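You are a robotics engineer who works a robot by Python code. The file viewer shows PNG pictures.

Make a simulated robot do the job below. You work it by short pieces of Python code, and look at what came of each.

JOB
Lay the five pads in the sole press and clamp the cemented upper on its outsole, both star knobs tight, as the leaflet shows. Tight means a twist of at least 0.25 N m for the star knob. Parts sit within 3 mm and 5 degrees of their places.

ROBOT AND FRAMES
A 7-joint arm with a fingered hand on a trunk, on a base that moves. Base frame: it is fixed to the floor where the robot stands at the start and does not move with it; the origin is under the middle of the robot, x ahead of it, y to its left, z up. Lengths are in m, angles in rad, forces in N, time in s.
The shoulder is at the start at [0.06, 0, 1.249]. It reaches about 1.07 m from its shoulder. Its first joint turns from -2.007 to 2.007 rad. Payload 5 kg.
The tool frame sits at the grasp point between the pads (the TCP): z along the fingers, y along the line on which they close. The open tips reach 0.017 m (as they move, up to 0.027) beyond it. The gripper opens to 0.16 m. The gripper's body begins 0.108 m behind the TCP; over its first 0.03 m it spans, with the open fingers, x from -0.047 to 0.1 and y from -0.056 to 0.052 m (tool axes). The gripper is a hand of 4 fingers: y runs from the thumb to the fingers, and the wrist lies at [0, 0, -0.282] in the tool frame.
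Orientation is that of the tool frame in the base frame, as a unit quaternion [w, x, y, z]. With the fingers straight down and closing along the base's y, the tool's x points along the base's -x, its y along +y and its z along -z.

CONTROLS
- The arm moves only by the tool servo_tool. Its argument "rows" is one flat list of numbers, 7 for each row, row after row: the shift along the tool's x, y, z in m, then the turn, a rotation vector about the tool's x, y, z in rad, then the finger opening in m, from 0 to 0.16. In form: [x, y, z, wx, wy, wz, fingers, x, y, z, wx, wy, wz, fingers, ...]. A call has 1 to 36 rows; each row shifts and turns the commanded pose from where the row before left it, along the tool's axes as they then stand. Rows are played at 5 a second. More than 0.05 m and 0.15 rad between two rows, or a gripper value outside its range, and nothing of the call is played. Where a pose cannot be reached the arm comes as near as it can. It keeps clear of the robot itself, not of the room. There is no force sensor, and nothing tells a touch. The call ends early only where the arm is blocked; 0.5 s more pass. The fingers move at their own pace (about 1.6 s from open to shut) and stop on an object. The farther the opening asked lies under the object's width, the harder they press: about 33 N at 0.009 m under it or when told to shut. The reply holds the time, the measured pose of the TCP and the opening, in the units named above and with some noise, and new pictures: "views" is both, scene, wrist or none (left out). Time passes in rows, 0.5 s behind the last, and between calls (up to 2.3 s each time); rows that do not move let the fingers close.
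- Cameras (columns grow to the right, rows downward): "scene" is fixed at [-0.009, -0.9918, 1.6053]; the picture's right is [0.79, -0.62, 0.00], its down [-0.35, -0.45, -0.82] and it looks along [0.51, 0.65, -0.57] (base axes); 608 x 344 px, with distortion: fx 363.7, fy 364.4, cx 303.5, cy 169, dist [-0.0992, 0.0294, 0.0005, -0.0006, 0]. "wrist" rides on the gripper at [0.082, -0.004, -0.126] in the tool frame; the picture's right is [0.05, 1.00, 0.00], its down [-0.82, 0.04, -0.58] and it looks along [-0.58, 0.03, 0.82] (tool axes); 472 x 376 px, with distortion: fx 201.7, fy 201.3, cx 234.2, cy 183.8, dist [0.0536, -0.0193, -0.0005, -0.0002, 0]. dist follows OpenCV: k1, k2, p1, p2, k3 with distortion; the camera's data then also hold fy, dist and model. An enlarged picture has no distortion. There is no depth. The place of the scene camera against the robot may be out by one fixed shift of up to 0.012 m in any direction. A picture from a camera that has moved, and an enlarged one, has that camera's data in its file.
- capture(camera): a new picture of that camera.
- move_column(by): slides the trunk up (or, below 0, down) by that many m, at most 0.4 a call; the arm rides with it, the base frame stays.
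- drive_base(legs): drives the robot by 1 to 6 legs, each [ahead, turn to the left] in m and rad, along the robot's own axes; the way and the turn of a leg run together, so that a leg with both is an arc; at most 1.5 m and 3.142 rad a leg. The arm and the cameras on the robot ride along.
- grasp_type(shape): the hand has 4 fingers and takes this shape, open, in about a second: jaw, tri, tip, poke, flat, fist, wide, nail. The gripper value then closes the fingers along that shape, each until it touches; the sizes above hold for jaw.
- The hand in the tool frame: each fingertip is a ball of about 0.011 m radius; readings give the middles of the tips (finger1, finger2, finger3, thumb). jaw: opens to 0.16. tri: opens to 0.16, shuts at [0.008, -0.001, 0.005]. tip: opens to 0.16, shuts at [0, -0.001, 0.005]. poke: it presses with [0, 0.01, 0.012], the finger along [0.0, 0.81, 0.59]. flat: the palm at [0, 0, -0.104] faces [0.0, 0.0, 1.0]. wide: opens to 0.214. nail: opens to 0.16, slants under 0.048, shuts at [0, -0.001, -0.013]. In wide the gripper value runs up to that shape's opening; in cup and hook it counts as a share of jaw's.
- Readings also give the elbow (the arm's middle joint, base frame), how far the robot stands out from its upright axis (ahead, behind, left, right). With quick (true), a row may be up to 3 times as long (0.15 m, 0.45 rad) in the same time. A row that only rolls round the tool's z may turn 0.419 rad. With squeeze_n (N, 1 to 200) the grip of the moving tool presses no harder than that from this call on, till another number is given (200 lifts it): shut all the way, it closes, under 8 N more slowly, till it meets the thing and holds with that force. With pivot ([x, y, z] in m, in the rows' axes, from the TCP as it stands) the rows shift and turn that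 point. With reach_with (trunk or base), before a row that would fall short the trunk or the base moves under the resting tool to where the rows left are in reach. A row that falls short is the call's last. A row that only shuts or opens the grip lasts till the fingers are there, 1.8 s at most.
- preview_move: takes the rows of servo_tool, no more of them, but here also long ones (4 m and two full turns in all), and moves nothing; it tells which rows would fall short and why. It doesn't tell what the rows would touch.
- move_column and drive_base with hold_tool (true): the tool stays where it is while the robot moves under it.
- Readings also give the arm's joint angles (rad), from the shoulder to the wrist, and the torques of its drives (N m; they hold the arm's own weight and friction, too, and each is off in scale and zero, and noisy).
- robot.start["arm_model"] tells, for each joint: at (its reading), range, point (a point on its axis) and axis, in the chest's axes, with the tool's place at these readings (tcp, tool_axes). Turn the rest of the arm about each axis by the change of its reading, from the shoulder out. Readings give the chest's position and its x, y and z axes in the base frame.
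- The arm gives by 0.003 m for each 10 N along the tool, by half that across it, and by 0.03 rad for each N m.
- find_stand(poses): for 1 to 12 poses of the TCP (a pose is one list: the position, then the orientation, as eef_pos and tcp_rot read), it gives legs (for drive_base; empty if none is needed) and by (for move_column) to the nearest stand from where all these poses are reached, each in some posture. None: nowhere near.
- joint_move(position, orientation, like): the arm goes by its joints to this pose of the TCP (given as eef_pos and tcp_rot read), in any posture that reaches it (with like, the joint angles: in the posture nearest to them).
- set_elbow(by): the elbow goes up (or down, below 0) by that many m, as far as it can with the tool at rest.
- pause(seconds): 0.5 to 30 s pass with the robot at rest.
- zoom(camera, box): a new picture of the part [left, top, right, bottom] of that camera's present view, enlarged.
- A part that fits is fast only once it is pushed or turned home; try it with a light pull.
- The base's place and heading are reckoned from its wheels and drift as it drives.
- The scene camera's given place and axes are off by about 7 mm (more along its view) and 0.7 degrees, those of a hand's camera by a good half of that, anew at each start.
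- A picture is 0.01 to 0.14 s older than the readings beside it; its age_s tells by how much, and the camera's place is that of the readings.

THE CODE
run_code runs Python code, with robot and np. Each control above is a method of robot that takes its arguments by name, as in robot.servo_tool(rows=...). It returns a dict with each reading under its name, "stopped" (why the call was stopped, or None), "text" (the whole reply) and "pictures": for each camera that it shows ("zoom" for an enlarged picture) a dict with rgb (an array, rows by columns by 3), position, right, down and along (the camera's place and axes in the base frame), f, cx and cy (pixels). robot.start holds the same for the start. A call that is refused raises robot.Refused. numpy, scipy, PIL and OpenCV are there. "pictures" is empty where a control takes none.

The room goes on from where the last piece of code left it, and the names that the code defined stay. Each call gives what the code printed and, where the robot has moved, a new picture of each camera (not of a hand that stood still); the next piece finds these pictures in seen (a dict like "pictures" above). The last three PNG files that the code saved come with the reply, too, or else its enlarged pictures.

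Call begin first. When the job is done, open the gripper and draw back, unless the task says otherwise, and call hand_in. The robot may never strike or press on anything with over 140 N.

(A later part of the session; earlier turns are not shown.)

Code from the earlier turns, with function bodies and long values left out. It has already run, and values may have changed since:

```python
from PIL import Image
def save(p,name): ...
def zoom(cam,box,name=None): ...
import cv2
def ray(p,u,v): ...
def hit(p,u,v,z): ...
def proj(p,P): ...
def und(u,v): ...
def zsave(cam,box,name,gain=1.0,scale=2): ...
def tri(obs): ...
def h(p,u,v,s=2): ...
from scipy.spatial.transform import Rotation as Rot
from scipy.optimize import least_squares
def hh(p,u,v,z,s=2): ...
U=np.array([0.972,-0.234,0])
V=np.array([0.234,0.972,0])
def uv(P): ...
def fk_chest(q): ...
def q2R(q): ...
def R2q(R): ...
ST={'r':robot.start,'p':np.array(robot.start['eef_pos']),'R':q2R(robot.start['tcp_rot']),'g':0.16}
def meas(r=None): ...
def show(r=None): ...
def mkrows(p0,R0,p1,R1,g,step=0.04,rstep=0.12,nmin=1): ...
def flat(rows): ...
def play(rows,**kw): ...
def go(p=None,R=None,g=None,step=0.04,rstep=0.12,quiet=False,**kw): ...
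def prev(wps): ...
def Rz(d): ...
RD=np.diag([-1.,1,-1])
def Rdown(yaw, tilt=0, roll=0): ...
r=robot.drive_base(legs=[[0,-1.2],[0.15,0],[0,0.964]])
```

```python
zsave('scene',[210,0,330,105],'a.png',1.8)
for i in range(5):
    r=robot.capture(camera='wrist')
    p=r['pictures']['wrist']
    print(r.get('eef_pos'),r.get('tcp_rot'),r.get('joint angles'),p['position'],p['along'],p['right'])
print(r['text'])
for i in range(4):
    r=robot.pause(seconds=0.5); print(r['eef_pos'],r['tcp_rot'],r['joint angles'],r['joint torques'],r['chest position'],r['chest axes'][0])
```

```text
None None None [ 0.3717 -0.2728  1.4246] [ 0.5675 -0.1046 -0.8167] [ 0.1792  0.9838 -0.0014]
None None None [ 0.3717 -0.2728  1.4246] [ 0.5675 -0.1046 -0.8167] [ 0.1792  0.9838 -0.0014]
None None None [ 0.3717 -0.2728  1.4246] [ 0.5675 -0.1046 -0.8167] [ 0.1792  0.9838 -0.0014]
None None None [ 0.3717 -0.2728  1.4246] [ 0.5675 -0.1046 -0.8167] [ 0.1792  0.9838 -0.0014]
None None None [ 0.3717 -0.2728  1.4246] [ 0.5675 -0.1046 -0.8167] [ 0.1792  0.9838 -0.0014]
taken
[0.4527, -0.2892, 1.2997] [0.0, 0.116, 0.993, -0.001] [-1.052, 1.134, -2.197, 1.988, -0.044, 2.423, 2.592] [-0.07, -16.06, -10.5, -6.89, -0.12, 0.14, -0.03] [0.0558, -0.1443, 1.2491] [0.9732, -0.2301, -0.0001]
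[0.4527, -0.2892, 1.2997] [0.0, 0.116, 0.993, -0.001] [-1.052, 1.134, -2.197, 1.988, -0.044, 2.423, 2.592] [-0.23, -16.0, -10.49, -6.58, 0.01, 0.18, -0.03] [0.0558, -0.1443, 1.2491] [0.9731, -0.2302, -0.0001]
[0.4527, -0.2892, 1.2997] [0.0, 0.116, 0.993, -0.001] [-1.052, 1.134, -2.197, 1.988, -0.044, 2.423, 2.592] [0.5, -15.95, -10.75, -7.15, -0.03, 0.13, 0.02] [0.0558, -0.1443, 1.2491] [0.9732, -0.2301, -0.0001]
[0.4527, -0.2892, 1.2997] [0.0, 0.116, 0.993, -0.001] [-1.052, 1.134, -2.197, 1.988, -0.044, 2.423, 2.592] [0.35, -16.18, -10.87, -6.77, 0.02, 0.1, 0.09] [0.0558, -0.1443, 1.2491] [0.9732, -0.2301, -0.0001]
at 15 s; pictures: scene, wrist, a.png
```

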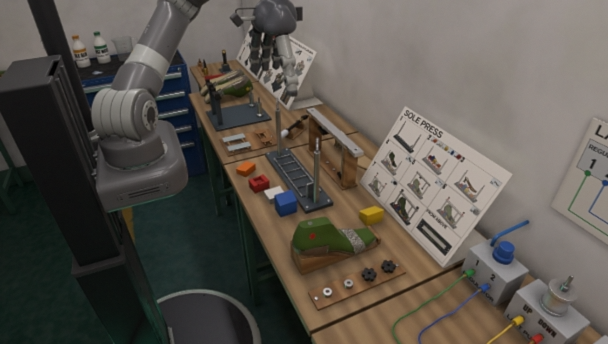

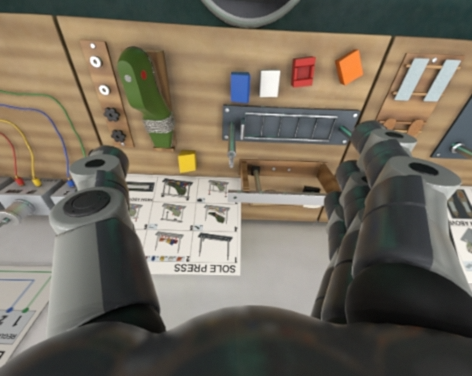

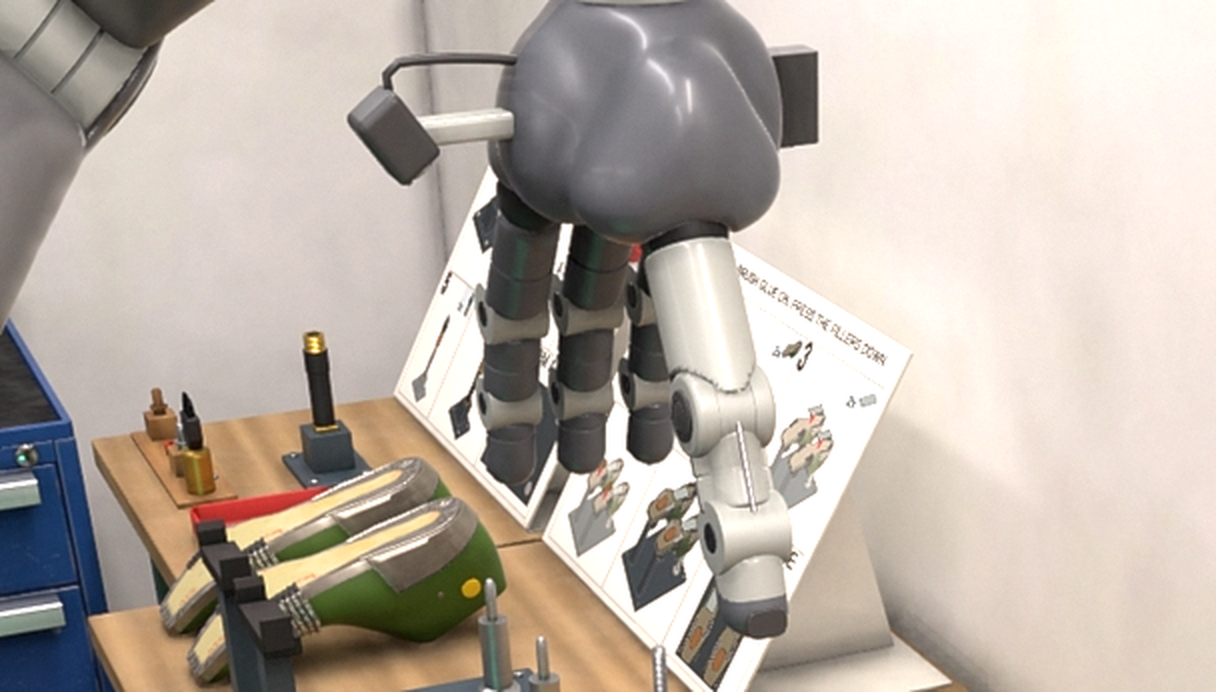

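```python
import pickle
def B(u,v,z): return u*U/np.linalg.norm(U)+v*V/np.linalg.norm(V)+np.array([0,0,z])
Y0=-13.5
def hires(cam,box,nx,ny,f=None):
    l,t,rr,b=box; w=(rr-l)/nx; hgt=(b-t)/ny; ts=[]
    Wm,Hm=(472,376) if cam=='wrist' else (608,344)
    for j in range(ny):
        for i in range(nx):
            bb=[max(0,l+i*w-2),max(0,t+j*hgt-2),min(Wm,l+(i+1)*w+2),min(Hm,t+(j+1)*hgt+2)]
            ts.append(zoom(cam,[int(round(x)) for x in bb]))
    f=f or float(np.mean([t['f'] for t in ts]))
    x0=min(-t['cx']/t['f'] for t in ts);x1=max((t['rgb'].shape[1]-1-t['cx'])/t['f'] for t in ts)
    y0=min(-t['cy']/t['f'] for t in ts);y1=max((t['rgb'].shape[0]-1-t['cy'])/t['f'] for t in ts)
    Wd,Hd=int((x1-x0)*f),int((y1-y0)*f);cx,cy=-x0*f,-y0*f
    acc=np.zeros((Hd,Wd,3),np.float32);ws=np.zeros((Hd,Wd),np.float32)
    for t in ts:
        s=f/t['f'];M=np.array([[s,0,cx-s*t['cx']],[0,s,cy-s*t['cy']]])
        hh_,ww_=t['rgb'].shape[:2]
        wt=np.minimum.outer(np.minimum(np.arange(hh_)+.5,np.arange(hh_)[::-1]+.5),np.minimum(np.arange(ww_)+.5,np.arange(ww_)[::-1]+.5)).astype(np.float32)
        wt=cv2.warpAffine(np.minimum(wt,10),M,(Wd,Hd))
        acc+=cv2.warpAffine(t['rgb'].astype(np.float32),M,(Wd,Hd),flags=cv2.INTER_CUBIC,borderMode=cv2.BORDER_REPLICATE)*wt[...,None];ws+=wt
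    p={k:ts[-1][k] for k in ['position','right','down','along']}
    p.update(rgb=np.clip(acc/np.maximum(ws,1e-4)[...,None],0,255).astype(np.uint8),f=f,cx=cx,cy=cy,cam=cam)
    return p
def put(p,name,gain=1.0,scale=1.0):
    a=p['rgb'] if isinstance(p,dict) else p
    if gain!=1: a=np.clip(a.astype(float)*gain,0,255).astype(np.uint8)
    if scale!=1: a=cv2.resize(a,None,fx=scale,fy=scale,interpolation=cv2.INTER_CUBIC if scale>1 else cv2.INTER_AREA)
    Image.fromarray(a).save(name)
VIEWS={}
def view(name,box=(80,0,392,300),nx=3,ny=3,f=700,out='a.png'):
    robot.pause(seconds=0.5)
    p=hires('wrist',box,nx,ny,f); VIEWS[name]=p
    if out: put(p,out)
    return p
prev([(B(0.55,-0.02,1.2),Rdown(Y0,-20))])
go(B(0.55,-0.02,1.2),Rdown(Y0,-20))
p=view('v1');print(p['rgb'].shape)
```

```text
every row is in reach
fingertips at the last pose, as now bent (base frame): [[0.521, -0.052, 1.204], [0.548, -0.059, 1.194], [0.576, -0.065, 1.184], [0.507, -0.236, 1.196]]
t 17.0 pos [ 0.5285 -0.147   1.1983] err mm [-1.5  1.2 -1.7] rot err deg [-0.37 -0.12  0.26] gap 0.1599 stopped None
   q [-1.171, 1.262, -1.84, 1.778, -0.197, 2.71, 2.794] tq [0.1, -21.51, -13.11, -4.09, -0.27, -0.11, -0.07] elbow [0.3621, 0.1133, 1.3761] chest z 1.2492
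(1023, 1153, 3)
at 18 s; pictures: scene, wrist, a.png
```

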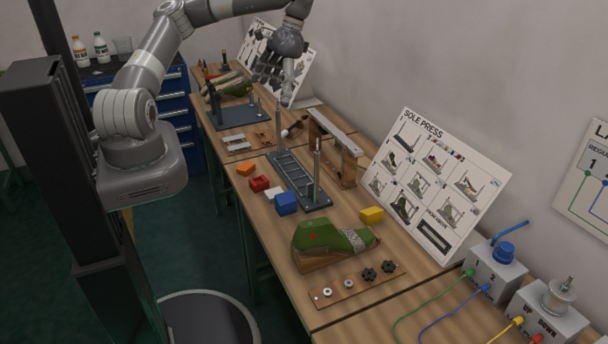

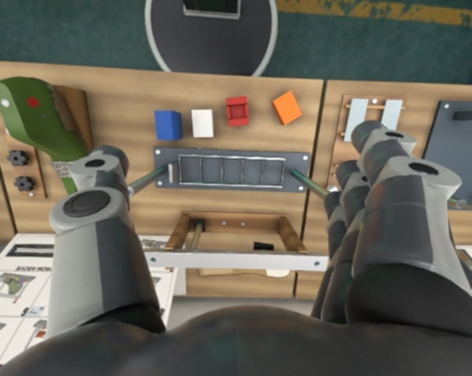

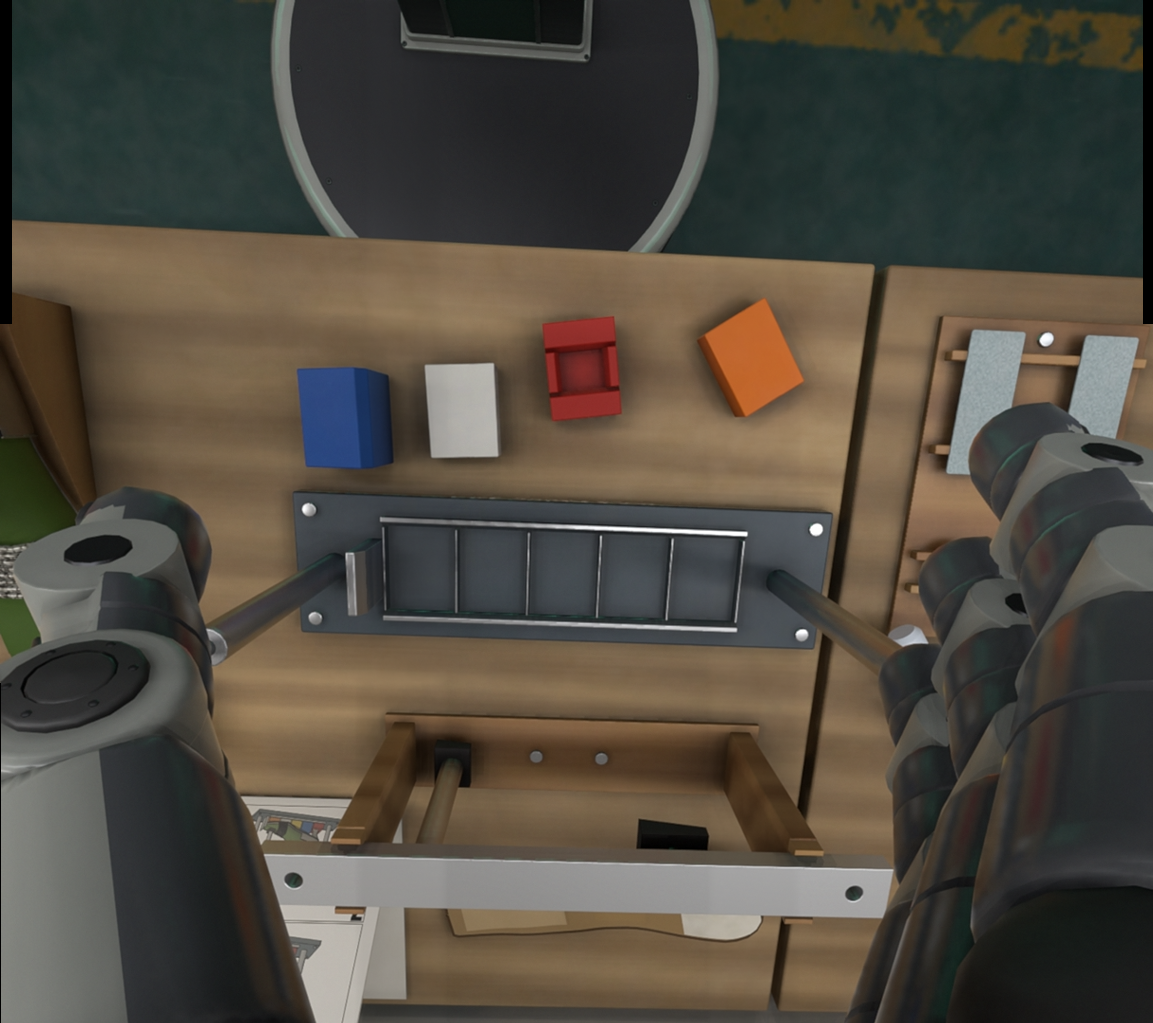

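```python
r=robot.move_column(by=0.10); ST['r']=r; ST['p'],ST['R']=meas(r); show()
prev([(B(0.62,-0.04,1.2),Rdown(Y0+90,-20))])
go(B(0.62,-0.04,1.2),Rdown(Y0+90,-20))
p=view('v2')
print(ST['r']['text'])
```

```text
t 19.3 pos [ 0.53   -0.1469  1.2972] err mm [0. 0. 0.] rot err deg [0. 0. 0.] gap 0.1599 stopped None
   q [-1.173, 1.248, -1.831, 1.778, -0.18, 2.684, 2.826] tq [0.17, -21.13, -13.03, -4.3, -0.44, -0.01, 0.06] elbow [0.3574, 0.1157, 1.4787] chest z 1.3483
every row is in reach
fingertips at the last pose, as now bent (base frame): [[0.498, -0.192, 1.206], [0.504, -0.165, 1.196], [0.511, -0.137, 1.186], [0.681, -0.207, 1.197]]
t 22.5 pos [ 0.5916 -0.184   1.1998] err mm [-1.8  0.  -0.2] rot err deg [ 0.7   0.34 -0.01] gap 0.1599 stopped None
   q [-1.326, 1.456, -1.77, 1.894, 0.52, 1.862, 1.944] tq [-0.85, -21.03, -14.46, -2.47, -0.53, -0.5, -0.03] elbow [0.3223, 0.1666, 1.3996] chest z 1.3484
time_s: 22.5
eef_pos: [0.5916, -0.184, 1.1998]
tcp_rot: [-0.135, -0.611, 0.774, -0.101]
finger_gap: 0.1599
shape: jaw
fingertips: [[0.0299, 0.09, 0.0057], [-0.0002, 0.09, 0.0056], [-0.0297, 0.0899, 0.0065], [0.0003, -0.0921, 0.0037]]
joint angles: [-1.326, 1.456, -1.77, 1.894, 0.52, 1.862, 1.944]
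joint torques: [-0.85, -21.03, -14.46, -2.47, -0.53, -0.5, -0.03]
elbow: [0.3223, 0.1666, 1.3996]
joints allow a turn about the tool's z of: [1.396, -6.283]
trunk travel left (down, up): [-0.958, 0.032]
robot x, y, heading: [0.0528, -0.1446, -0.23]
stands out: [0.639, 0.302, 0.439, 0.345]
chest position: [0.0561, -0.1445, 1.3484]
chest axes: [[0.9732, -0.2301, 0.0001], [0.2301, 0.9732, -0.0002], [0.0, 0.0002, 1.0]]
at 23 s; pictures: scene, wrist, a.png
```

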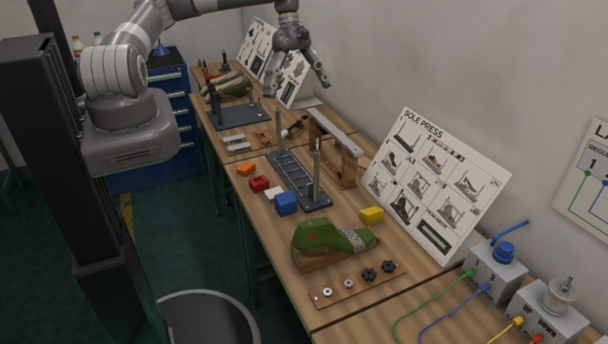

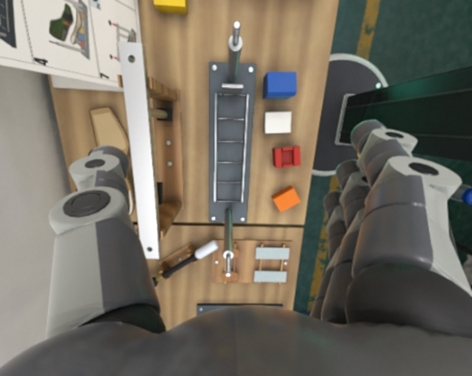

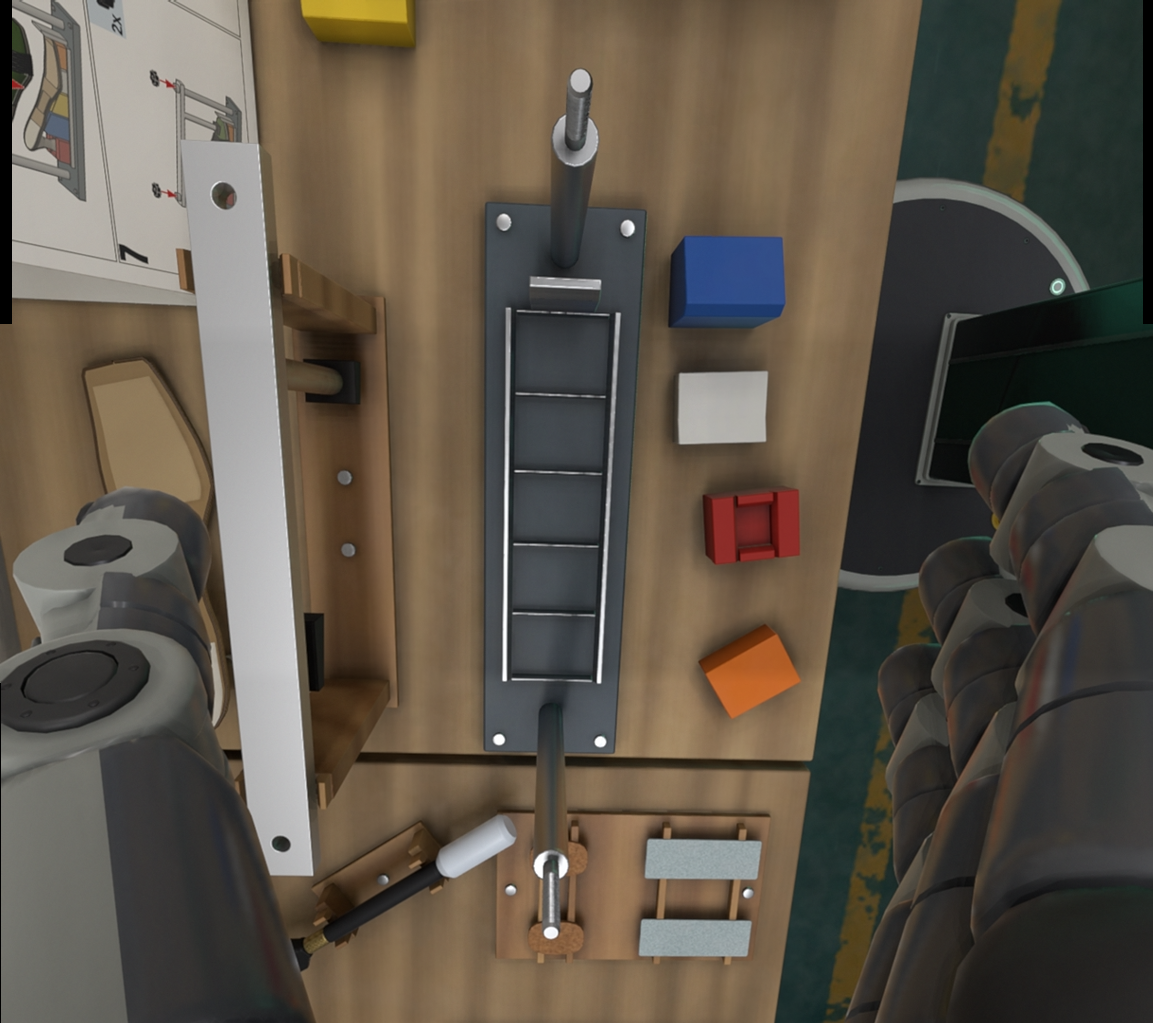

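```python
prev([(B(0.60,-0.02,1.17),Rdown(Y0+180,-10)),(B(0.60,0.0,1.17),Rdown(Y0+270,-10))])
go(B(0.60,-0.02,1.17),Rdown(Y0+180,-10))
p=view('v3',out='a.png')
go(B(0.60,0.0,1.17),Rdown(Y0+270,-10))
p=view('v4',out='b.png')
print(ST['r']['text'])
```

```text
every row is in reach
fingertips at the last pose, as now bent (base frame): [[0.677, -0.132, 1.17], [0.67, -0.16, 1.165], [0.663, -0.189, 1.16], [0.493, -0.118, 1.168]]
t 26.2 pos [ 0.5773 -0.1607  1.1698] err mm [-1.4 -0.8 -0.2] rot err deg [0.49 0.   0.05] gap 0.1599 stopped None
   q [-1.419, 0.979, -1.545, 2.19, 0.85, 1.288, 0.489] tq [-0.46, -15.06, -10.99, -6.54, 0.25, -0.09, -0.01] elbow [0.2703, 0.1278, 1.5688] chest z 1.3497
t 30.0 pos [ 0.5829 -0.1399  1.1727] err mm [-0.4  0.5  2.7] rot err deg [0.08 0.26 0.23] gap 0.1599 stopped None
   q [-1.073, 0.576, -1.103, 2.056, 0.531, 1.171, -0.826] tq [-0.07, -16.05, -6.85, -8.7, 0.44, 0.32, 0.02] elbow [0.291, -0.0114, 1.6631] chest z 1.3483
time_s: 30.0
eef_pos: [0.5829, -0.1399, 1.1727]
tcp_rot: [-0.056, 0.781, 0.618, 0.067]
finger_gap: 0.1599
shape: jaw
fingertips: [[0.0299, 0.09, 0.0057], [-0.0002, 0.09, 0.0056], [-0.0297, 0.0899, 0.0065], [0.0003, -0.0921, 0.0037]]
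joint angles: [-1.073, 0.576, -1.103, 2.056, 0.531, 1.171, -0.826]
joint torques: [-0.07, -16.05, -6.85, -8.7, 0.44, 0.32, 0.02]
elbow: [0.291, -0.0114, 1.6631]
joints allow a turn about the tool's z of: [5.061, -2.618]
trunk travel left (down, up): [-0.958, 0.032]
robot x, y, heading: [0.0528, -0.1446, -0.23]
stands out: [0.615, 0.302, 0.345, 0.345]
chest position: [0.057, -0.1447, 1.3483]
chest axes: [[0.9732, -0.2301, 0.0001], [0.2301, 0.9732, -0.0001], [-0.0001, 0.0001, 1.0]]
at 30 s; pictures: scene, wrist, a.png, b.png
```

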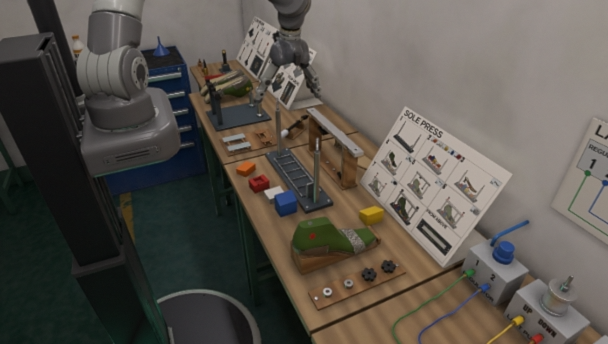

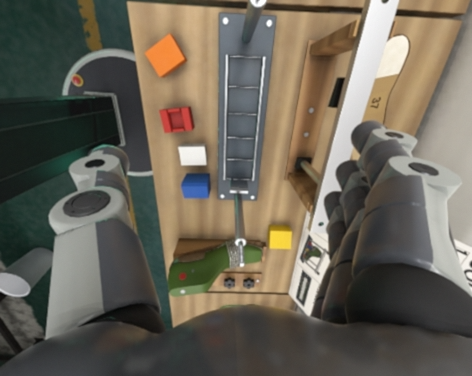

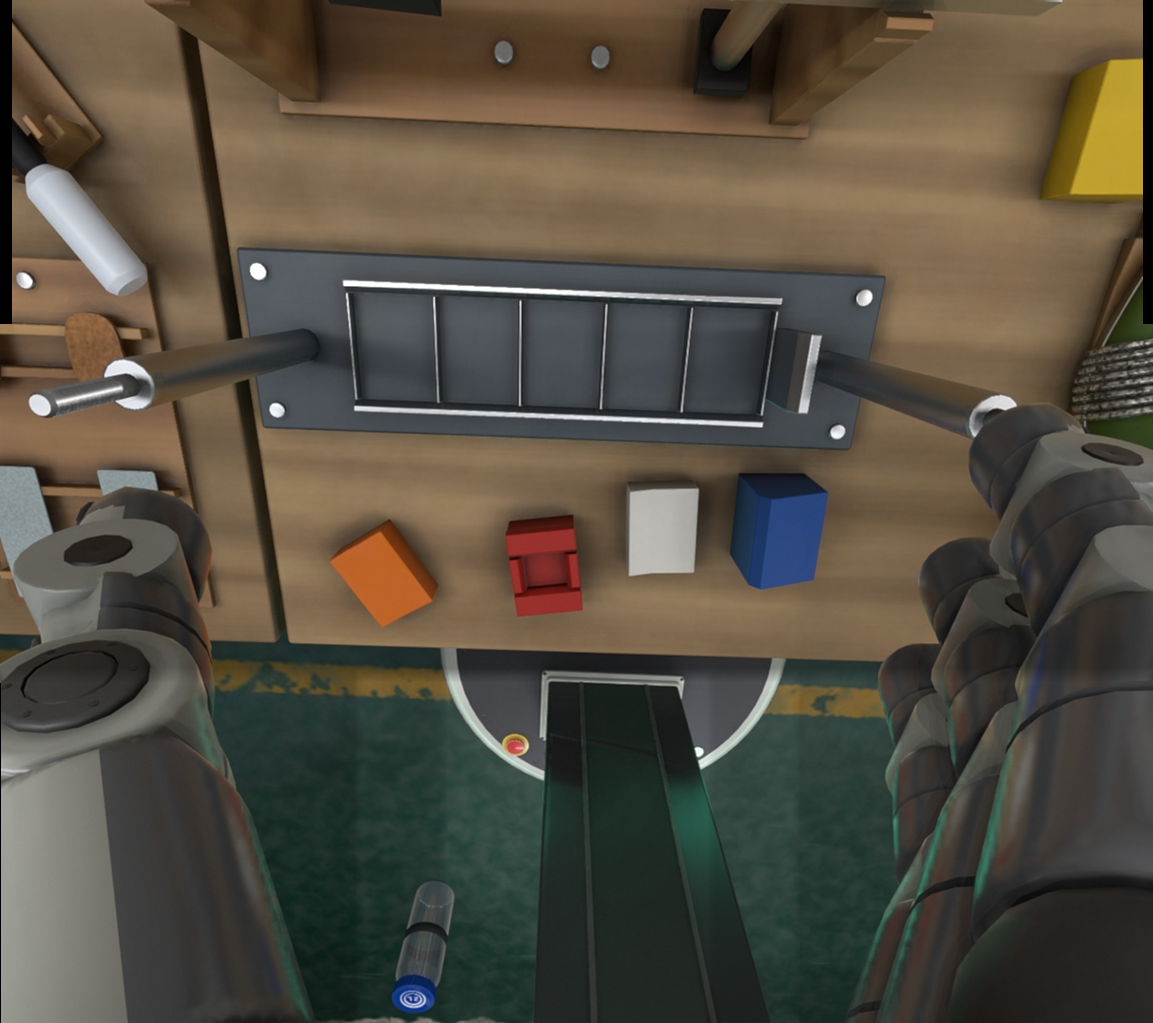

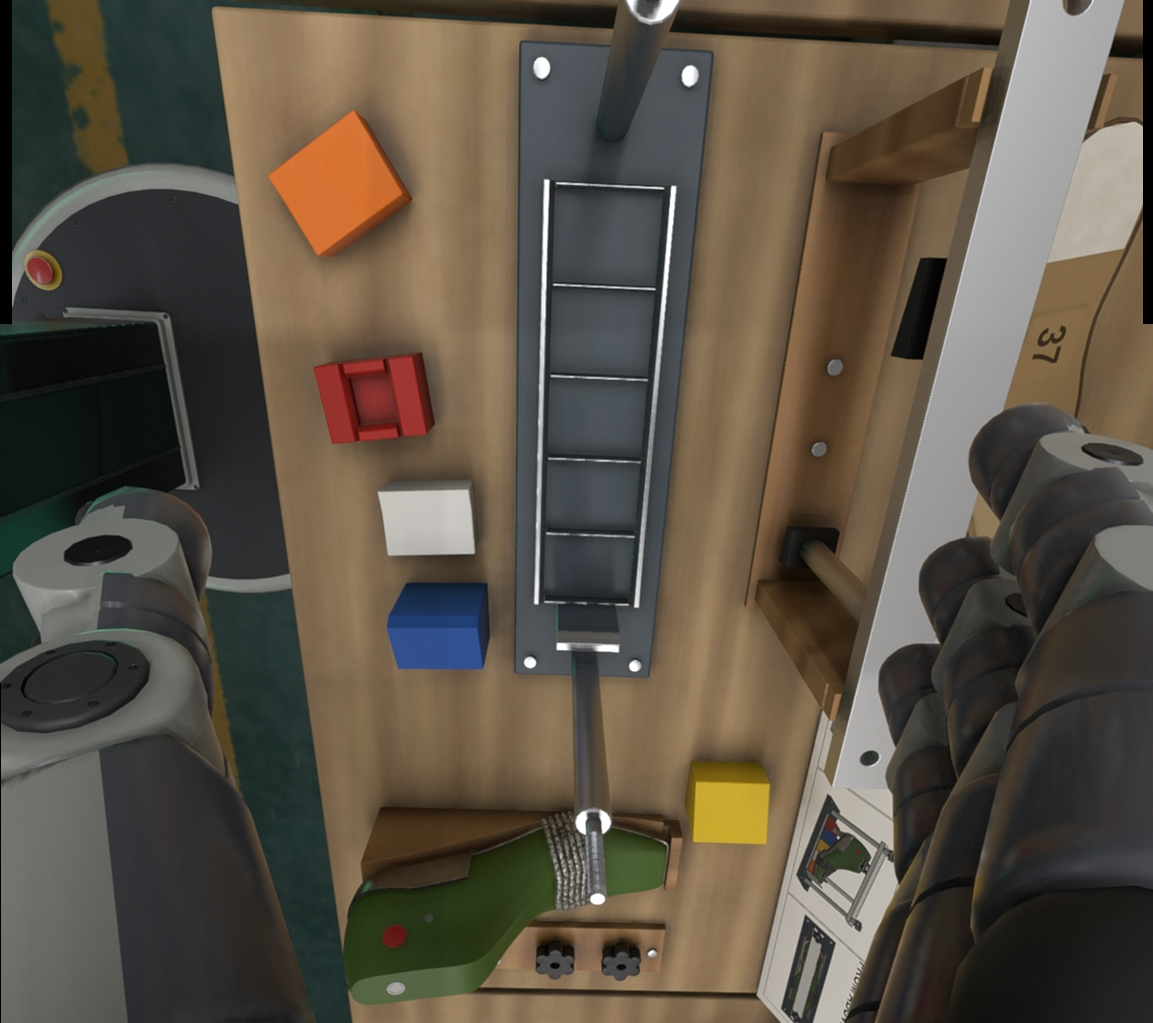

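```python
def blob(p,u,v,r=14,dark=False,lev=0.6):
    a=p['rgb'][max(0,int(v)-r):int(v)+r+1,max(0,int(u)-r):int(u)+r+1].astype(float)
    oy,ox=max(0,int(v)-r),max(0,int(u)-r)
    g=a[...,2] if not dark else -a.mean(2)
    g=cv2.GaussianBlur(g,(0,0),0.7)
    bg=np.median(np.r_[g[0],g[-1],g[:,0],g[:,-1]])
    c=g[int(v)-oy-3:int(v)-oy+4,int(u)-ox-3:int(u)-ox+4]; pk=np.median(c)
    m=(g>bg+lev*(pk-bg)).astype(np.uint8)
    n,lab=cv2.connectedComponents(m); k=np.bincount(lab[int(v)-oy-3:int(v)-oy+4,int(u)-ox-3:int(u)-ox+4].ravel())[1:].argmax()+1
    ys,xs=np.nonzero(lab==k)
    hull=cv2.convexHull(np.c_[xs,ys].astype(np.int32)); M=cv2.moments(hull)
    return ox+M['m10']/M['m00'],oy+M['m01']/M['m00']
raw={'v1':dict(NF=(309,509),NB=(315,618),FF=(816,529),FB=(801,635),S1=(536,757),S2=(601,759),HN=(293,880),HF=(853,893),OF=(1046,340)),
'v2':dict(NB=(503,222),NF=(627,228),FB=(498,739),FF=(600,741),S1=(345,478),S2=(348,550),HN=(223,195),HF=(281,843),TN=(581,81),TF=(551,932),OF=(748,893),OB=(510,890)),
'v3':dict(FB=(258,271),FF=(277,410),NB=(864,297),NF=(837,432),S2=(503,52),S1=(600,57),TF=(42,405),OB=(25,280)),
'v4':dict(FF=(542,68),FB=(689,76),NF=(530,662),NB=(635,665),S2=(835,367),S1=(819,449),HN=(869,758),TN=(597,898))}
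OBS={}
def addobs(vn,d):
    for k,(u,v) in d.items():
        uu,vv=blob(VIEWS[vn],u,v,r=17,dark=k[0]=='H',lev=0.35 if k[0]=='H' else (0.85 if k[0]=='T' else 0.7))
        if np.hypot(uu-u,vv-v)>2.5: print('off',vn,k,uu-u,vv-v); uu,vv=u,v
        OBS[(vn,k)]=(uu,vv)
for vn,d in raw.items(): addobs(vn,d)
def Rc(p):
    M=np.array([p['right'],p['down'],p['along']]).T; u,s,vt=np.linalg.svd(M); return u@vt
def corr(p,x):
    R=Rc(p); q=dict(p); q['position']=np.array(p['position'])+R@x[:3]; R2=R@Rot.from_rotvec(x[3:6]).as_matrix()
    q['right'],q['down'],q['along']=R2.T
    if len(x)>6: q['f']=p['f']*(1+x[6])
    return q
def bundle(nf=6,verbose=True,pose_sig=None):
    names=sorted({k for _,k in OBS if sum(1 for (a,b) in OBS if b==k)>=2})
    vns=sorted({a for a,_ in OBS})
    X0=np.array([tri([(VIEWS[a],*OBS[(a,b)]) for (a,b) in OBS if b==k])[0] for k in names])
    def res(x):
        X=x[nf:nf+3*len(names)].reshape(-1,3);cs={a:corr(VIEWS[a],x[:nf]) for a in vns};ex=[]
        if pose_sig:
            d=x[nf+3*len(names):].reshape(-1,6)
            cs={a:corr(cs[a],d[i]) for i,a in enumerate(vns)}; ex=(d/np.array([pose_sig[0]]*3+[pose_sig[1]]*3)*0.5).ravel()
        return np.r_[np.concatenate([(proj(cs[a],X[names.index(b)])[0]-OBS[(a,b)])*700/VIEWS[a]['f'] for (a,b) in OBS if b in names]),x[:3]/0.004*0.5,x[3:6]/0.007*0.5,ex]
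    s=least_squares(res,np.r_[np.zeros(nf),X0.ravel(),np.zeros(6*len(vns) if pose_sig else 0)],loss='soft_l1',x_scale=0.001)
    keys=[k for k in OBS if k[1] in names];e=s.fun[:2*len(keys)].reshape(-1,2)
    cov=np.linalg.inv(s.jac.T@s.jac)*0.25
    print('cal mm',s.x[:3]*1000,'deg',np.degrees(s.x[3:6]),s.x[6:nf],'rms px',np.sqrt((e**2).mean()),'sd mm',np.sqrt(np.diag(cov))[:3]*1000)
    P={k:x for k,x in zip(names,s.x[nf:nf+3*len(names)].reshape(-1,3))}
    if verbose:
        for k in names: print(k,P[k],uv(P[k]))
        for k,ee in zip(keys,e):
            if np.abs(ee).max()>1.2: print('  res',k,ee)
        if pose_sig: print(dict(zip(vns,np.round(s.x[nf+3*len(names):].reshape(-1,6)*1000,2))))
    return s.x[:nf],P
CAL,PT=bundle(6)
bundle(7,False)
bundle(6,True,(0.0005,0.001))
print('bottle',hit(VIEWS['v3'],425,940,0.03))
```

```text
cal mm [-0.6951  2.0685 -1.6831] deg [-0.0792  0.1934  0.5515] [] rms px 0.7629761227708439 sd mm [0.2949 1.1555 1.3973]
FB [0.6785 0.0062 0.8514] [0.6581 0.1648 0.8514]
FF [0.6018 0.0239 0.8532] [0.5794 0.164  0.8532]
HF [ 0.7844 -0.0256  1.0031] [0.7685 0.1587 1.0031]
HN [ 0.7084 -0.3358  1.0072] [ 0.7671 -0.1606  1.0072]
NB [ 0.5946 -0.3421  0.8547] [ 0.658  -0.1934  0.8547]
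NF [ 0.5186 -0.3237  0.8553] [ 0.5798 -0.1932  0.8553]
OB [0.7022 0.1483 0.8414] [0.6479 0.3084 0.8414]
OF [0.5046 0.2029 0.8322] [0.4429 0.3153 0.8322]
S1 [ 0.7409 -0.2093  0.8431] [ 0.7692 -0.03    0.8431]
S2 [ 0.753 -0.159  0.843] [0.7692 0.0217 0.843 ]
TF [ 0.6349 -0.0072  1.0922] [0.6188 0.1416 1.0922]
TN [ 0.5607 -0.3145  1.0959] [ 0.6186 -0.1745  1.0959]
  res ('v1', 'FB') [-0.1733  1.344 ]
  res ('v1', 'S2') [-0.2682  1.3673]
  res ('v1', 'HN') [-1.069   2.0729]
  res ('v3', 'NB') [-0.7225  1.3873]
  res ('v4', 'FB') [ 0.5496 -1.3492]
  res ('v4', 'NF') [-0.3784 -1.2181]
  res ('v4', 'S2') [ 0.1643 -1.3188]
  res ('v4', 'S1') [ 0.2971 -1.3417]
  res ('v4', 'HN') [-0.3331 -1.4966]
cal mm [-0.5283  2.8964  0.722 ] deg [0.0173 0.1696 0.5648] [-0.0077] rms px 0.7605013873190405 sd mm [0.3155 1.2809 2.1579]
cal mm [-1.0411  2.1142 -0.7651] deg [-0.1578  0.315   0.2191] [] rms px 0.1412559251525778 sd mm [0.5648 1.9259 3.1887]
FB [0.6757 0.0044 0.8588] [0.6558 0.1624 0.8588]
FF [0.6004 0.0214 0.8603] [0.5785 0.1613 0.8603]
HF [ 0.7794 -0.0273  1.0095] [0.7639 0.1559 1.0095]
HN [ 0.7082 -0.3331  1.0097] [ 0.7663 -0.1581  1.0097]
NB [ 0.5954 -0.3391  0.8609] [ 0.6581 -0.1903  0.8609]
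NF [ 0.5203 -0.3215  0.8612] [ 0.581  -0.1908  0.8612]
OB [0.6975 0.1432 0.85  ] [0.6445 0.3024 0.85  ]
OF [0.5039 0.1936 0.8438] [0.4445 0.3061 0.8438]
S1 [ 0.7382 -0.2071  0.8509] [ 0.7659 -0.0286  0.8509]
S2 [ 0.7497 -0.1576  0.8508] [0.7656 0.0222 0.8508]
TF [ 0.6329 -0.0088  1.0945] [0.6172 0.1395 1.0945]
TN [ 0.5617 -0.314   1.0956] [ 0.6195 -0.1738  1.0956]
{'v1': array([-0.23,  0.4 , -0.25, -0.86, -0.39,  0.29]), 'v2': array([ 0.09, -0.18,  0.11,  0.49,  0.54, -0.97]), 'v3': array([ 0.02,  0.32,  0.05, -0.57,  0.09,  0.01]), 'v4': array([ 0.1 , -0.52,  0.06,  0.89, -0.13,  0.69])}
bottle [-0.783  0.482  0.03 ]
at 30 s; pictures: none, as the robot has not moved
```

```python
def view(name,box=(80,0,392,300),nx=3,ny=3,f=700,out='a.png'):
    r=robot.pause(seconds=0.5); ST['r']=r
    p=hires('wrist',box,nx,ny,f); VIEWS[name]=p
    p['cmd']=(ST['p'].copy(),ST['R'].copy()); p['meas']=meas(r); p['q']=np.array(r['joint angles']); p['chest']=(np.array(r['chest position']),np.array(r['chest axes']))
    if out: put(p,out)
    return p
Rv=Rdown(Y0+270,-10)
view('v5',out=None); show()
go(B(0.60,0.0,1.30),Rv); view('v6',out=None)
go(B(0.75,0.0,1.20),Rv); view('v7',out='a.png')
go(B(0.48,0.0,1.20),Rv); view('v8',out=None)
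go(B(0.60,-0.15,1.20),Rv); view('v9',out='b.png')
go(B(0.60,0.12,1.20),Rv); view('v10',out=None)
go(B(0.60,0.0,1.17),Rv); view('v11',out=None)
```

```text
t 31.0 pos [ 0.583  -0.1401  1.1725] err mm [-0.3  0.3  2.5] rot err deg [ 0.08  0.28 -0.09] gap 0.1599 stopped None
   q [-1.075, 0.578, -1.103, 2.056, 0.532, 1.171, -0.824] tq [-0.07, -16.58, -6.88, -8.56, 0.26, 0.22, 0.02] elbow [0.2903, -0.0147, 1.6622] chest z 1.3483
t 32.2 pos [ 0.5846 -0.1414  1.3009] err mm [ 1.3 -1.   0.9] rot err deg [ 0.06  0.12 -0.1 ] gap 0.1599 stopped None
   q [-1.253, 0.38, -1.304, 1.913, 0.182, 1.419, -0.672] tq [0.1, -12.11, -5.16, -10.78, 0.19, 0.3, -0.04] elbow [0.2253, -0.0485, 1.7061] chest z 1.349
t 34.1 pos [ 0.7268 -0.1773  1.1987] err mm [-2.4 -1.8 -1.3] rot err deg [ 0.19  0.51 -0.07] gap 0.1599 stopped None
   q [-0.749, 0.827, -0.981, 1.515, 0.45, 1.506, -0.846] tq [0.27, -25.23, -9.14, -9.2, 0.42, 0.3, 0.0] elbow [0.3906, -0.0401, 1.5961] chest z 1.3495
t 36.7 pos [ 0.4646 -0.1117  1.1996] err mm [-2.1  0.6 -0.4] rot err deg [ 0.41  0.25 -0.18] gap 0.1599 stopped None
   q [-1.716, 0.288, -1.602, 2.379, 0.367, 1.011, -0.592] tq [0.04, -5.33, -3.0, -9.93, 0.13, 0.29, -0.09] elbow [0.1625, -0.0505, 1.7184] chest z 1.3479
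t 38.7 pos [ 0.5462 -0.2851  1.1989] err mm [-2.   1.2 -1.1] rot err deg [0.68 0.45 0.01] gap 0.1599 stopped None
   q [-0.798, 0.545, -1.173, 2.04, 0.405, 1.297, -1.133] tq [0.06, -15.95, -6.7, -8.59, 0.32, 0.43, -0.06] elbow [0.314, -0.0731, 1.6701] chest z 1.348
t 41.1 pos [ 0.6129 -0.0248  1.2025] err mm [ 1.5 -1.   2.5] rot err deg [ 0.17  0.35 -0.08] gap 0.1599 stopped None
   q [-1.309, 0.661, -1.178, 1.916, 0.538, 1.304, -0.623] tq [0.39, -18.02, -6.9, -8.47, 0.37, 0.25, -0.08] elbow [0.2649, 0.0449, 1.6453] chest z 1.3499
t 42.8 pos [ 0.5818 -0.1406  1.1695] err mm [-1.5 -0.2 -0.5] rot err deg [ 0.66  0.32 -0.33] gap 0.1599 stopped None
   q [-1.098, 0.618, -1.154, 2.061, 0.572, 1.213, -0.885] tq [0.15, -16.16, -7.52, -8.36, 0.23, 0.29, -0.03] elbow [0.2935, -0.0012, 1.6564] chest z 1.3495
at 43 s; pictures: scene, wrist, a.png, b.png
```

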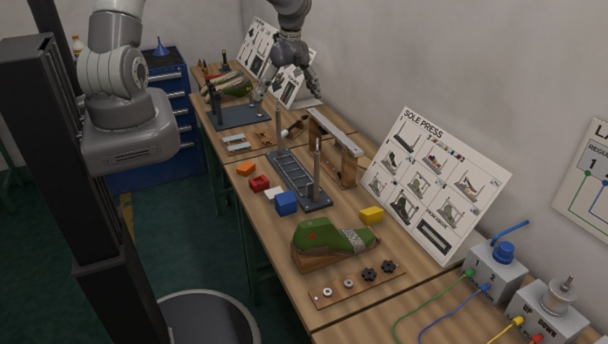

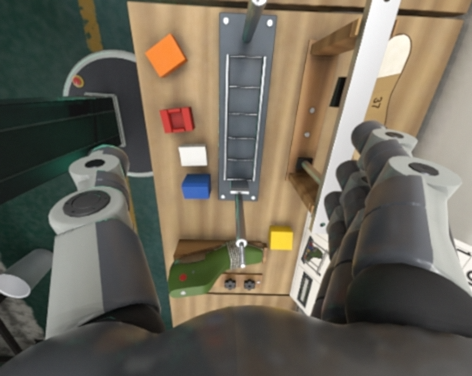

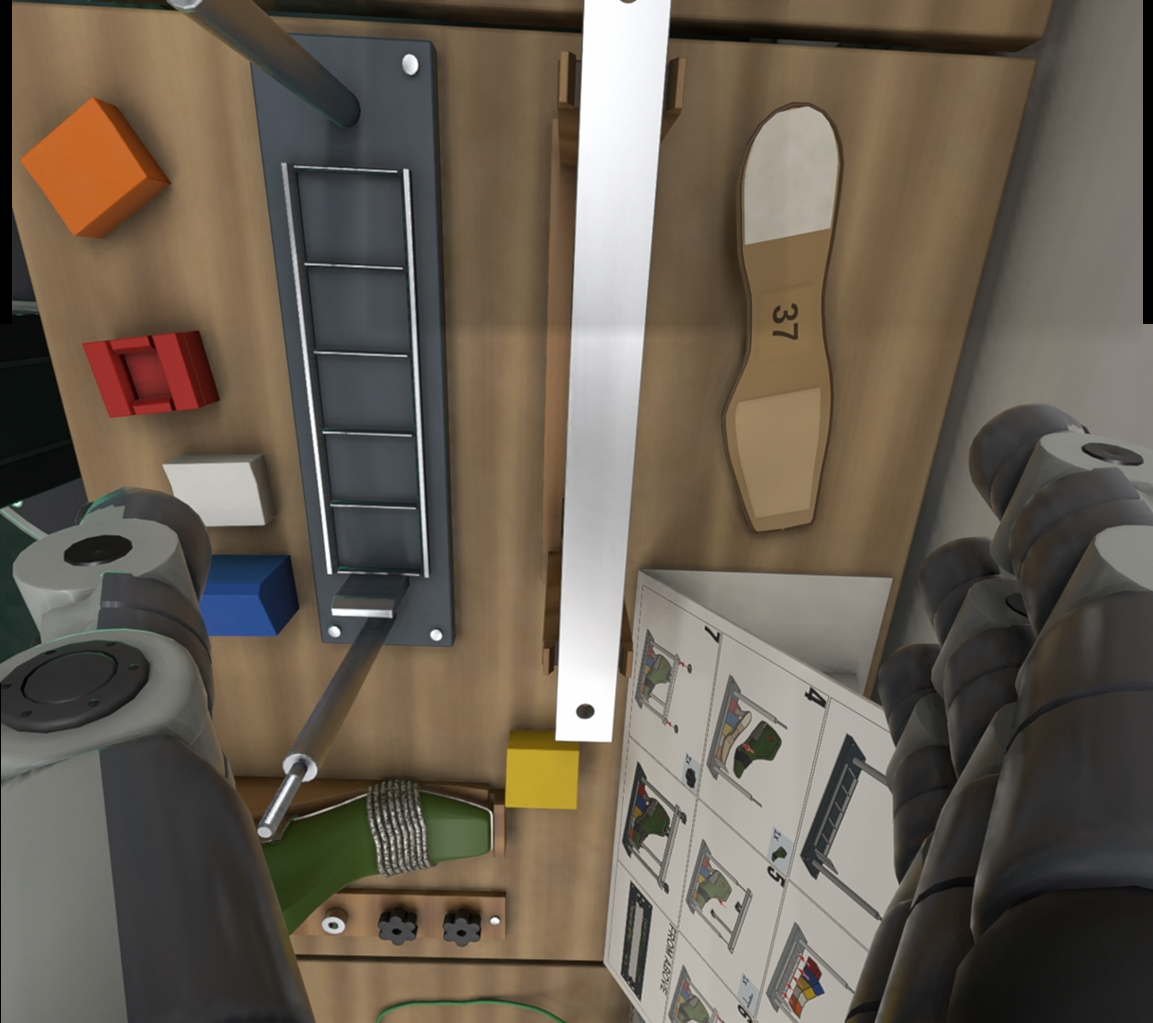

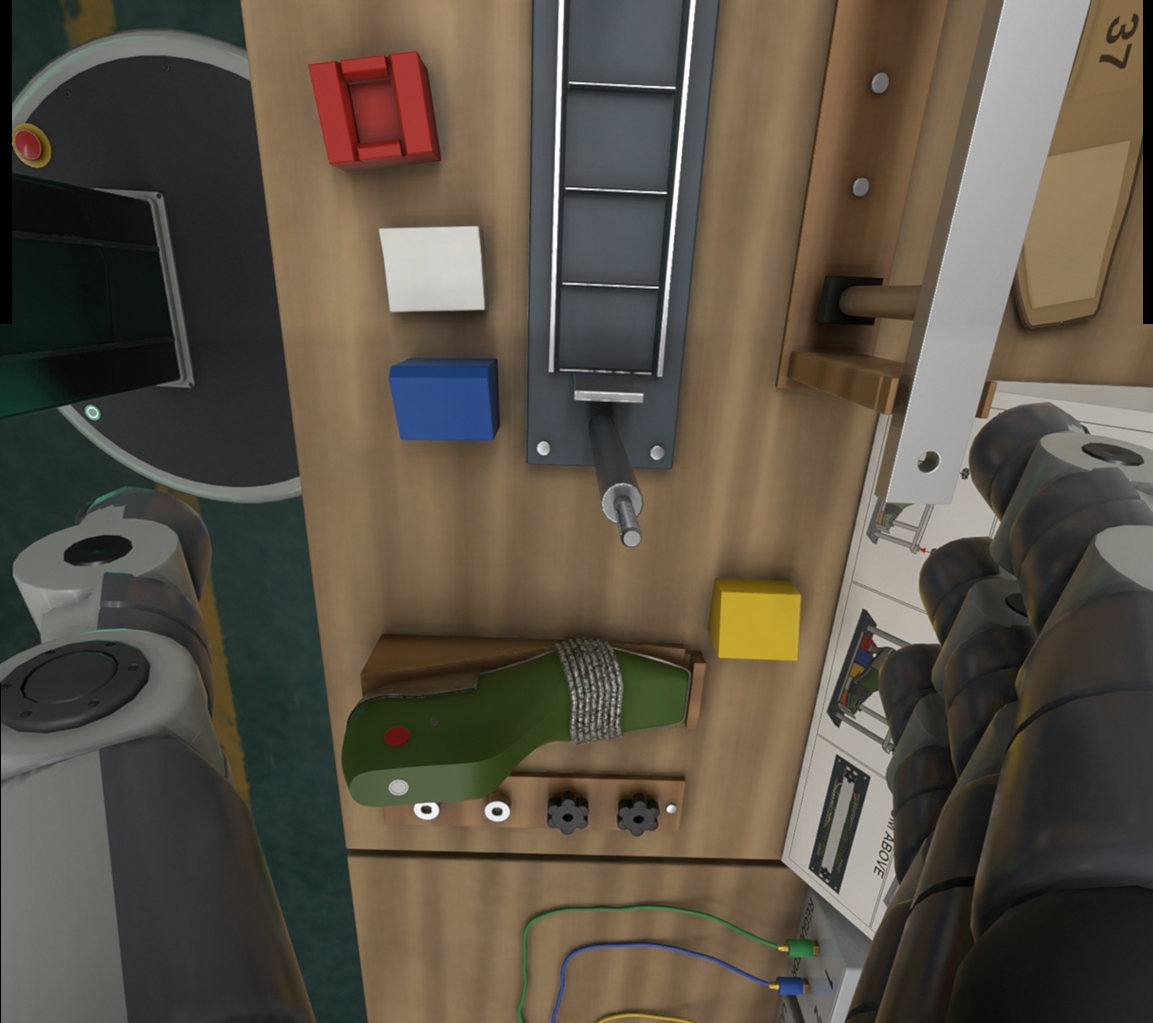

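```python
CAL,PT=bundle(6,False,(0.0005,0.001))
sheet=[];cand=[]
for vn in ['v5','v6','v7','v8','v9','v10','v11']:
    c=corr(VIEWS[vn],CAL)
    for k,X in PT.items():
        u,v=proj(c,X)[0]
        if 25<u<1125 and 20<v<1000:
            try:
                uu,vv=u,v
                for it in range(2): uu,vv=blob(VIEWS[vn],uu,vv,r=17,dark=k[0]=='H',lev=0.35 if k[0]=='H' else (0.85 if k[0]=='T' else 0.7))
            except Exception as e: continue
            t=cv2.getRectSubPix(VIEWS[vn]['rgb'],(40,40),(float(uu),float(vv)));t=cv2.resize(t,(120,120),interpolation=cv2.INTER_CUBIC)
            cv2.drawMarker(t,(60,60),(255,0,0),cv2.MARKER_CROSS,8);cv2.putText(t,f'{len(cand)} {vn} {k}',(2,12),0,0.4,(0,255,0),1)
            sheet.append(t);cand.append((vn,k,uu,vv))
def grid(sheet,n):
    sheet=list(sheet)
    while len(sheet)%n: sheet.append(sheet[0]*0)
    return np.vstack([np.hstack(sheet[i:i+n]) for i in range(0,len(sheet),n)])
put(grid(sheet,11),'a.png')
```

```text
cal mm [-1.0411  2.1142 -0.7651] deg [-0.1578  0.315   0.2191] [] rms px 0.1412559251525778 sd mm [0.5648 1.9259 3.1887]
at 43 s; pictures: a.png
```

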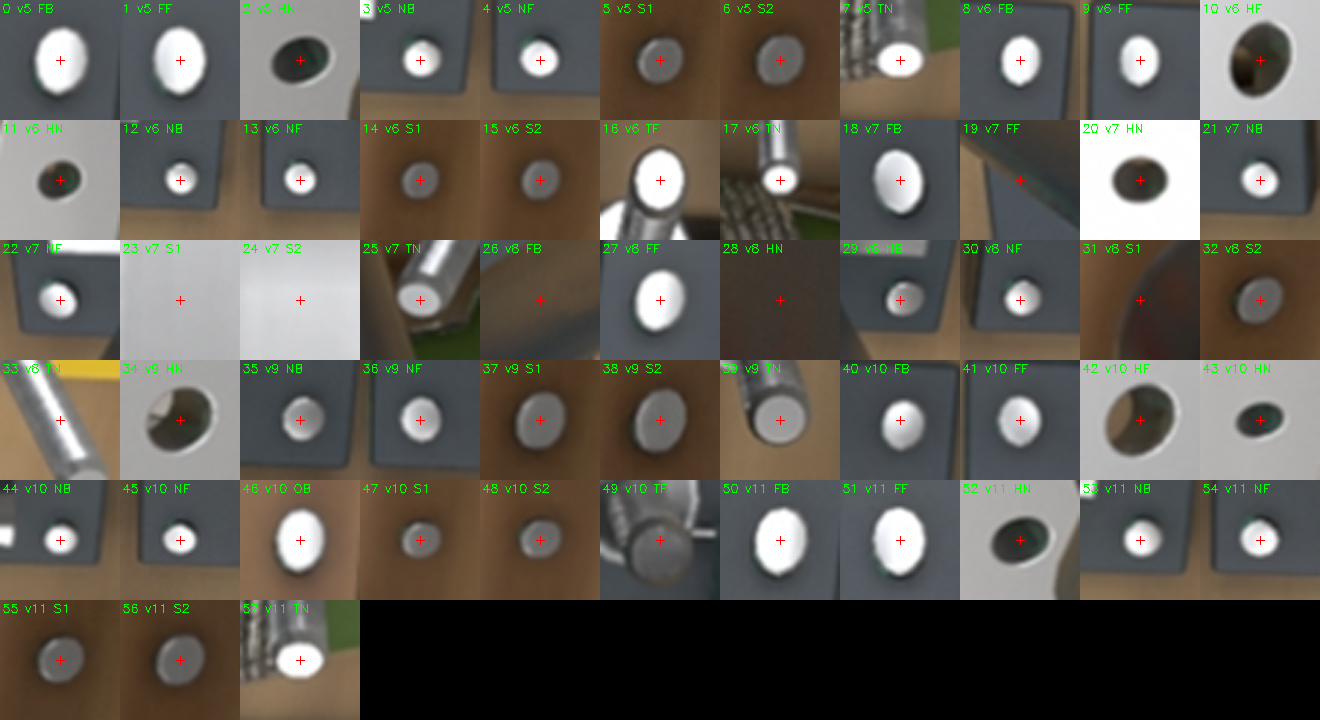

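```python
bad={19,23,24,26,28,31,33,49,29,35,40}
for i,(vn,k,u,v) in enumerate(cand):
    if i not in bad: OBS[(vn,k)]=(u,v)
print('rigid');bundle(6,False)
print('rigid+f');bundle(7,False)
CAL,PT=bundle(6,True,(0.0005,0.001))
bundle(7,False,(0.0005,0.001))
# free pose per view vs. measured / commanded
CM=np.array([0.082,-0.004,-0.126])
def pnp(p,obs,PT,cal=None):
    c=corr(p,CAL if cal is None else cal)
    s=least_squares(lambda x:np.concatenate([proj(corr(c,x),PT[k])[0]-o for k,o in obs.items()]),np.zeros(6),x_scale=0.001)
    return corr(c,s.x),np.sqrt((s.fun**2).mean())
for vn in VIEWS:
    p=VIEWS[vn]; o={k:OBS[(a,k)] for a,k in OBS if a==vn}
    c=corr(p,CAL); t,e=pnp(p,o,PT)
    s=f"{vn} n={len(o)} rms {e:.2f} true-meas cam mm {np.round((t['position']-c['position'])*1000,2)} mrad {np.round(Rot.from_matrix(Rc(t)@Rc(c).T).as_rotvec()*1000,1)}"
    if 'cmd' in p: s+=f" meas-cmd {np.round((p['meas'][0]-p['cmd'][0])*1000,1)}"
    print(s)
```

```text
rigid
cal mm [-1.2111  3.7248 -5.1415] deg [-0.2434  0.443  -0.1208] [] rms px 1.1223139385758585 sd mm [0.1792 0.4616 1.1139]
rigid+f
cal mm [-1.2779  4.4409 -7.9908] deg [-0.1872  0.4558 -0.1383] [0.0065] rms px 1.1128674786245905 sd mm [0.1815 0.4886 1.3399]
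cal mm [-1.4216  2.7618 -2.4098] deg [-0.2119  0.4669 -0.1999] [] rms px 0.17816093519554418 sd mm [0.323  1.2274 3.1145]
FB [0.673  0.0027 0.8681] [0.6535 0.1601 0.8681]
FF [0.5987 0.0191 0.8688] [0.5775 0.1587 0.8688]
HF [ 0.7765 -0.027   1.0148] [0.761  0.1555 1.0148]
HN [ 0.7083 -0.3305  1.0147] [ 0.7658 -0.1555  1.0147]
NB [ 0.5966 -0.3369  0.8682] [ 0.6587 -0.1879  0.8682]
NF [ 0.5223 -0.3202  0.8683] [ 0.5826 -0.189   0.8683]
OB [0.694  0.1417 0.8564] [0.6414 0.3001 0.8564]
OF [0.5022 0.1872 0.8542] [0.4444 0.2994 0.8542]
S1 [ 0.7365 -0.2052  0.8587] [ 0.7639 -0.0271  0.8587]
S2 [ 0.7475 -0.1562  0.8591] [0.7631 0.023  0.8591]
TF [ 0.6312 -0.0099  1.0989] [0.6159 0.1381 1.0989]
TN [ 0.5631 -0.3132  1.099 ] [ 0.6206 -0.1727  1.099 ]
{'v1': array([-0.43,  0.57, -0.09, -1.06, -0.86,  0.45]), 'v10': array([-0.18, -0.37,  0.17,  0.82, -0.02, -0.5 ]), 'v11': array([ 0.45,  0.16, -1.26,  0.53,  0.41, -0.28]), 'v2': array([ 0.05, -0.18,  0.03,  0.3 ,  0.71, -1.38]), 'v3': array([ 0.21,  0.81, -0.12, -0.62,  0.26, -0.21]), 'v4': array([ 0.12, -0.25,  0.21,  0.36,  0.14,  1.  ]), 'v5': array([ 0.11, -0.22,  0.21,  0.3 ,  0.14,  1.02]), 'v6': array([ 0.23,  0.43, -0.02, -0.82,  0.01, -0.39]), 'v7': array([-0.67, -0.23,  0.62, -1.06, -1.35,  0.63]), 'v8': array([-0.13, -0.94, -0.21,  2.13, -0.19, -0.63]), 'v9': array([ 0.12,  0.26,  0.05, -0.55,  0.68,  0.19])}
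cal mm [-1.4238  2.7566 -2.5247] deg [-0.2063  0.467  -0.1989] [0.0009] rms px 0.17832878121495185 sd mm [0.3231 1.2312 3.1325]
v1 n=9 rms 0.18 true-meas cam mm [ 0.53 -0.53  0.27] mrad [-0.9 -0.8 -0.8]
v2 n=12 rms 0.13 true-meas cam mm [-0.07 -0.2  -0.1 ] mrad [-0.1  0.3  1.8]
v3 n=8 rms 0.18 true-meas cam mm [-0.72 -0.23  0.56] mrad [0.2 0.6 0.3]
v4 n=8 rms 0.10 true-meas cam mm [ 0.17  0.24 -0.35] mrad [ 0.  -0.7 -1.1]
v5 n=8 rms 0.11 true-meas cam mm [ 0.14  0.19 -0.34] mrad [-0.  -0.7 -1.1] meas-cmd [-0.3  0.3  2.5]
v6 n=10 rms 0.12 true-meas cam mm [ 0.4  -0.53  0.32] mrad [-0.6  0.8  0.6] meas-cmd [ 1.1 -0.7  0.6]
v7 n=5 rms 0.06 true-meas cam mm [ 0.16  1.1  -1.06] mrad [-3.2  3.  -1.7] meas-cmd [-3.1 -1.   0. ]
v8 n=3 rms 0.00 true-meas cam mm [  0.44 -27.91   7.49] mrad [55.3  5.3 12.3] meas-cmd [-2.1  0.9 -0.2]
v9 n=5 rms 0.09 true-meas cam mm [-0.29 -0.21 -0.12] mrad [-1.2 -1.5  1. ] meas-cmd [-2.   1.5 -1. ]
v10 n=8 rms 0.14 true-meas cam mm [-0.46  0.23 -0.34] mrad [ 1.  -0.6  0.7] meas-cmd [ 1.1 -0.9  2.2]
v11 n=8 rms 0.16 true-meas cam mm [ 0.62 -0.39  1.43] mrad [ 2.  -0.   0.5] meas-cmd [-1.3 -0.8 -0.9]
at 43 s; pictures: none, as the robot has not moved
```

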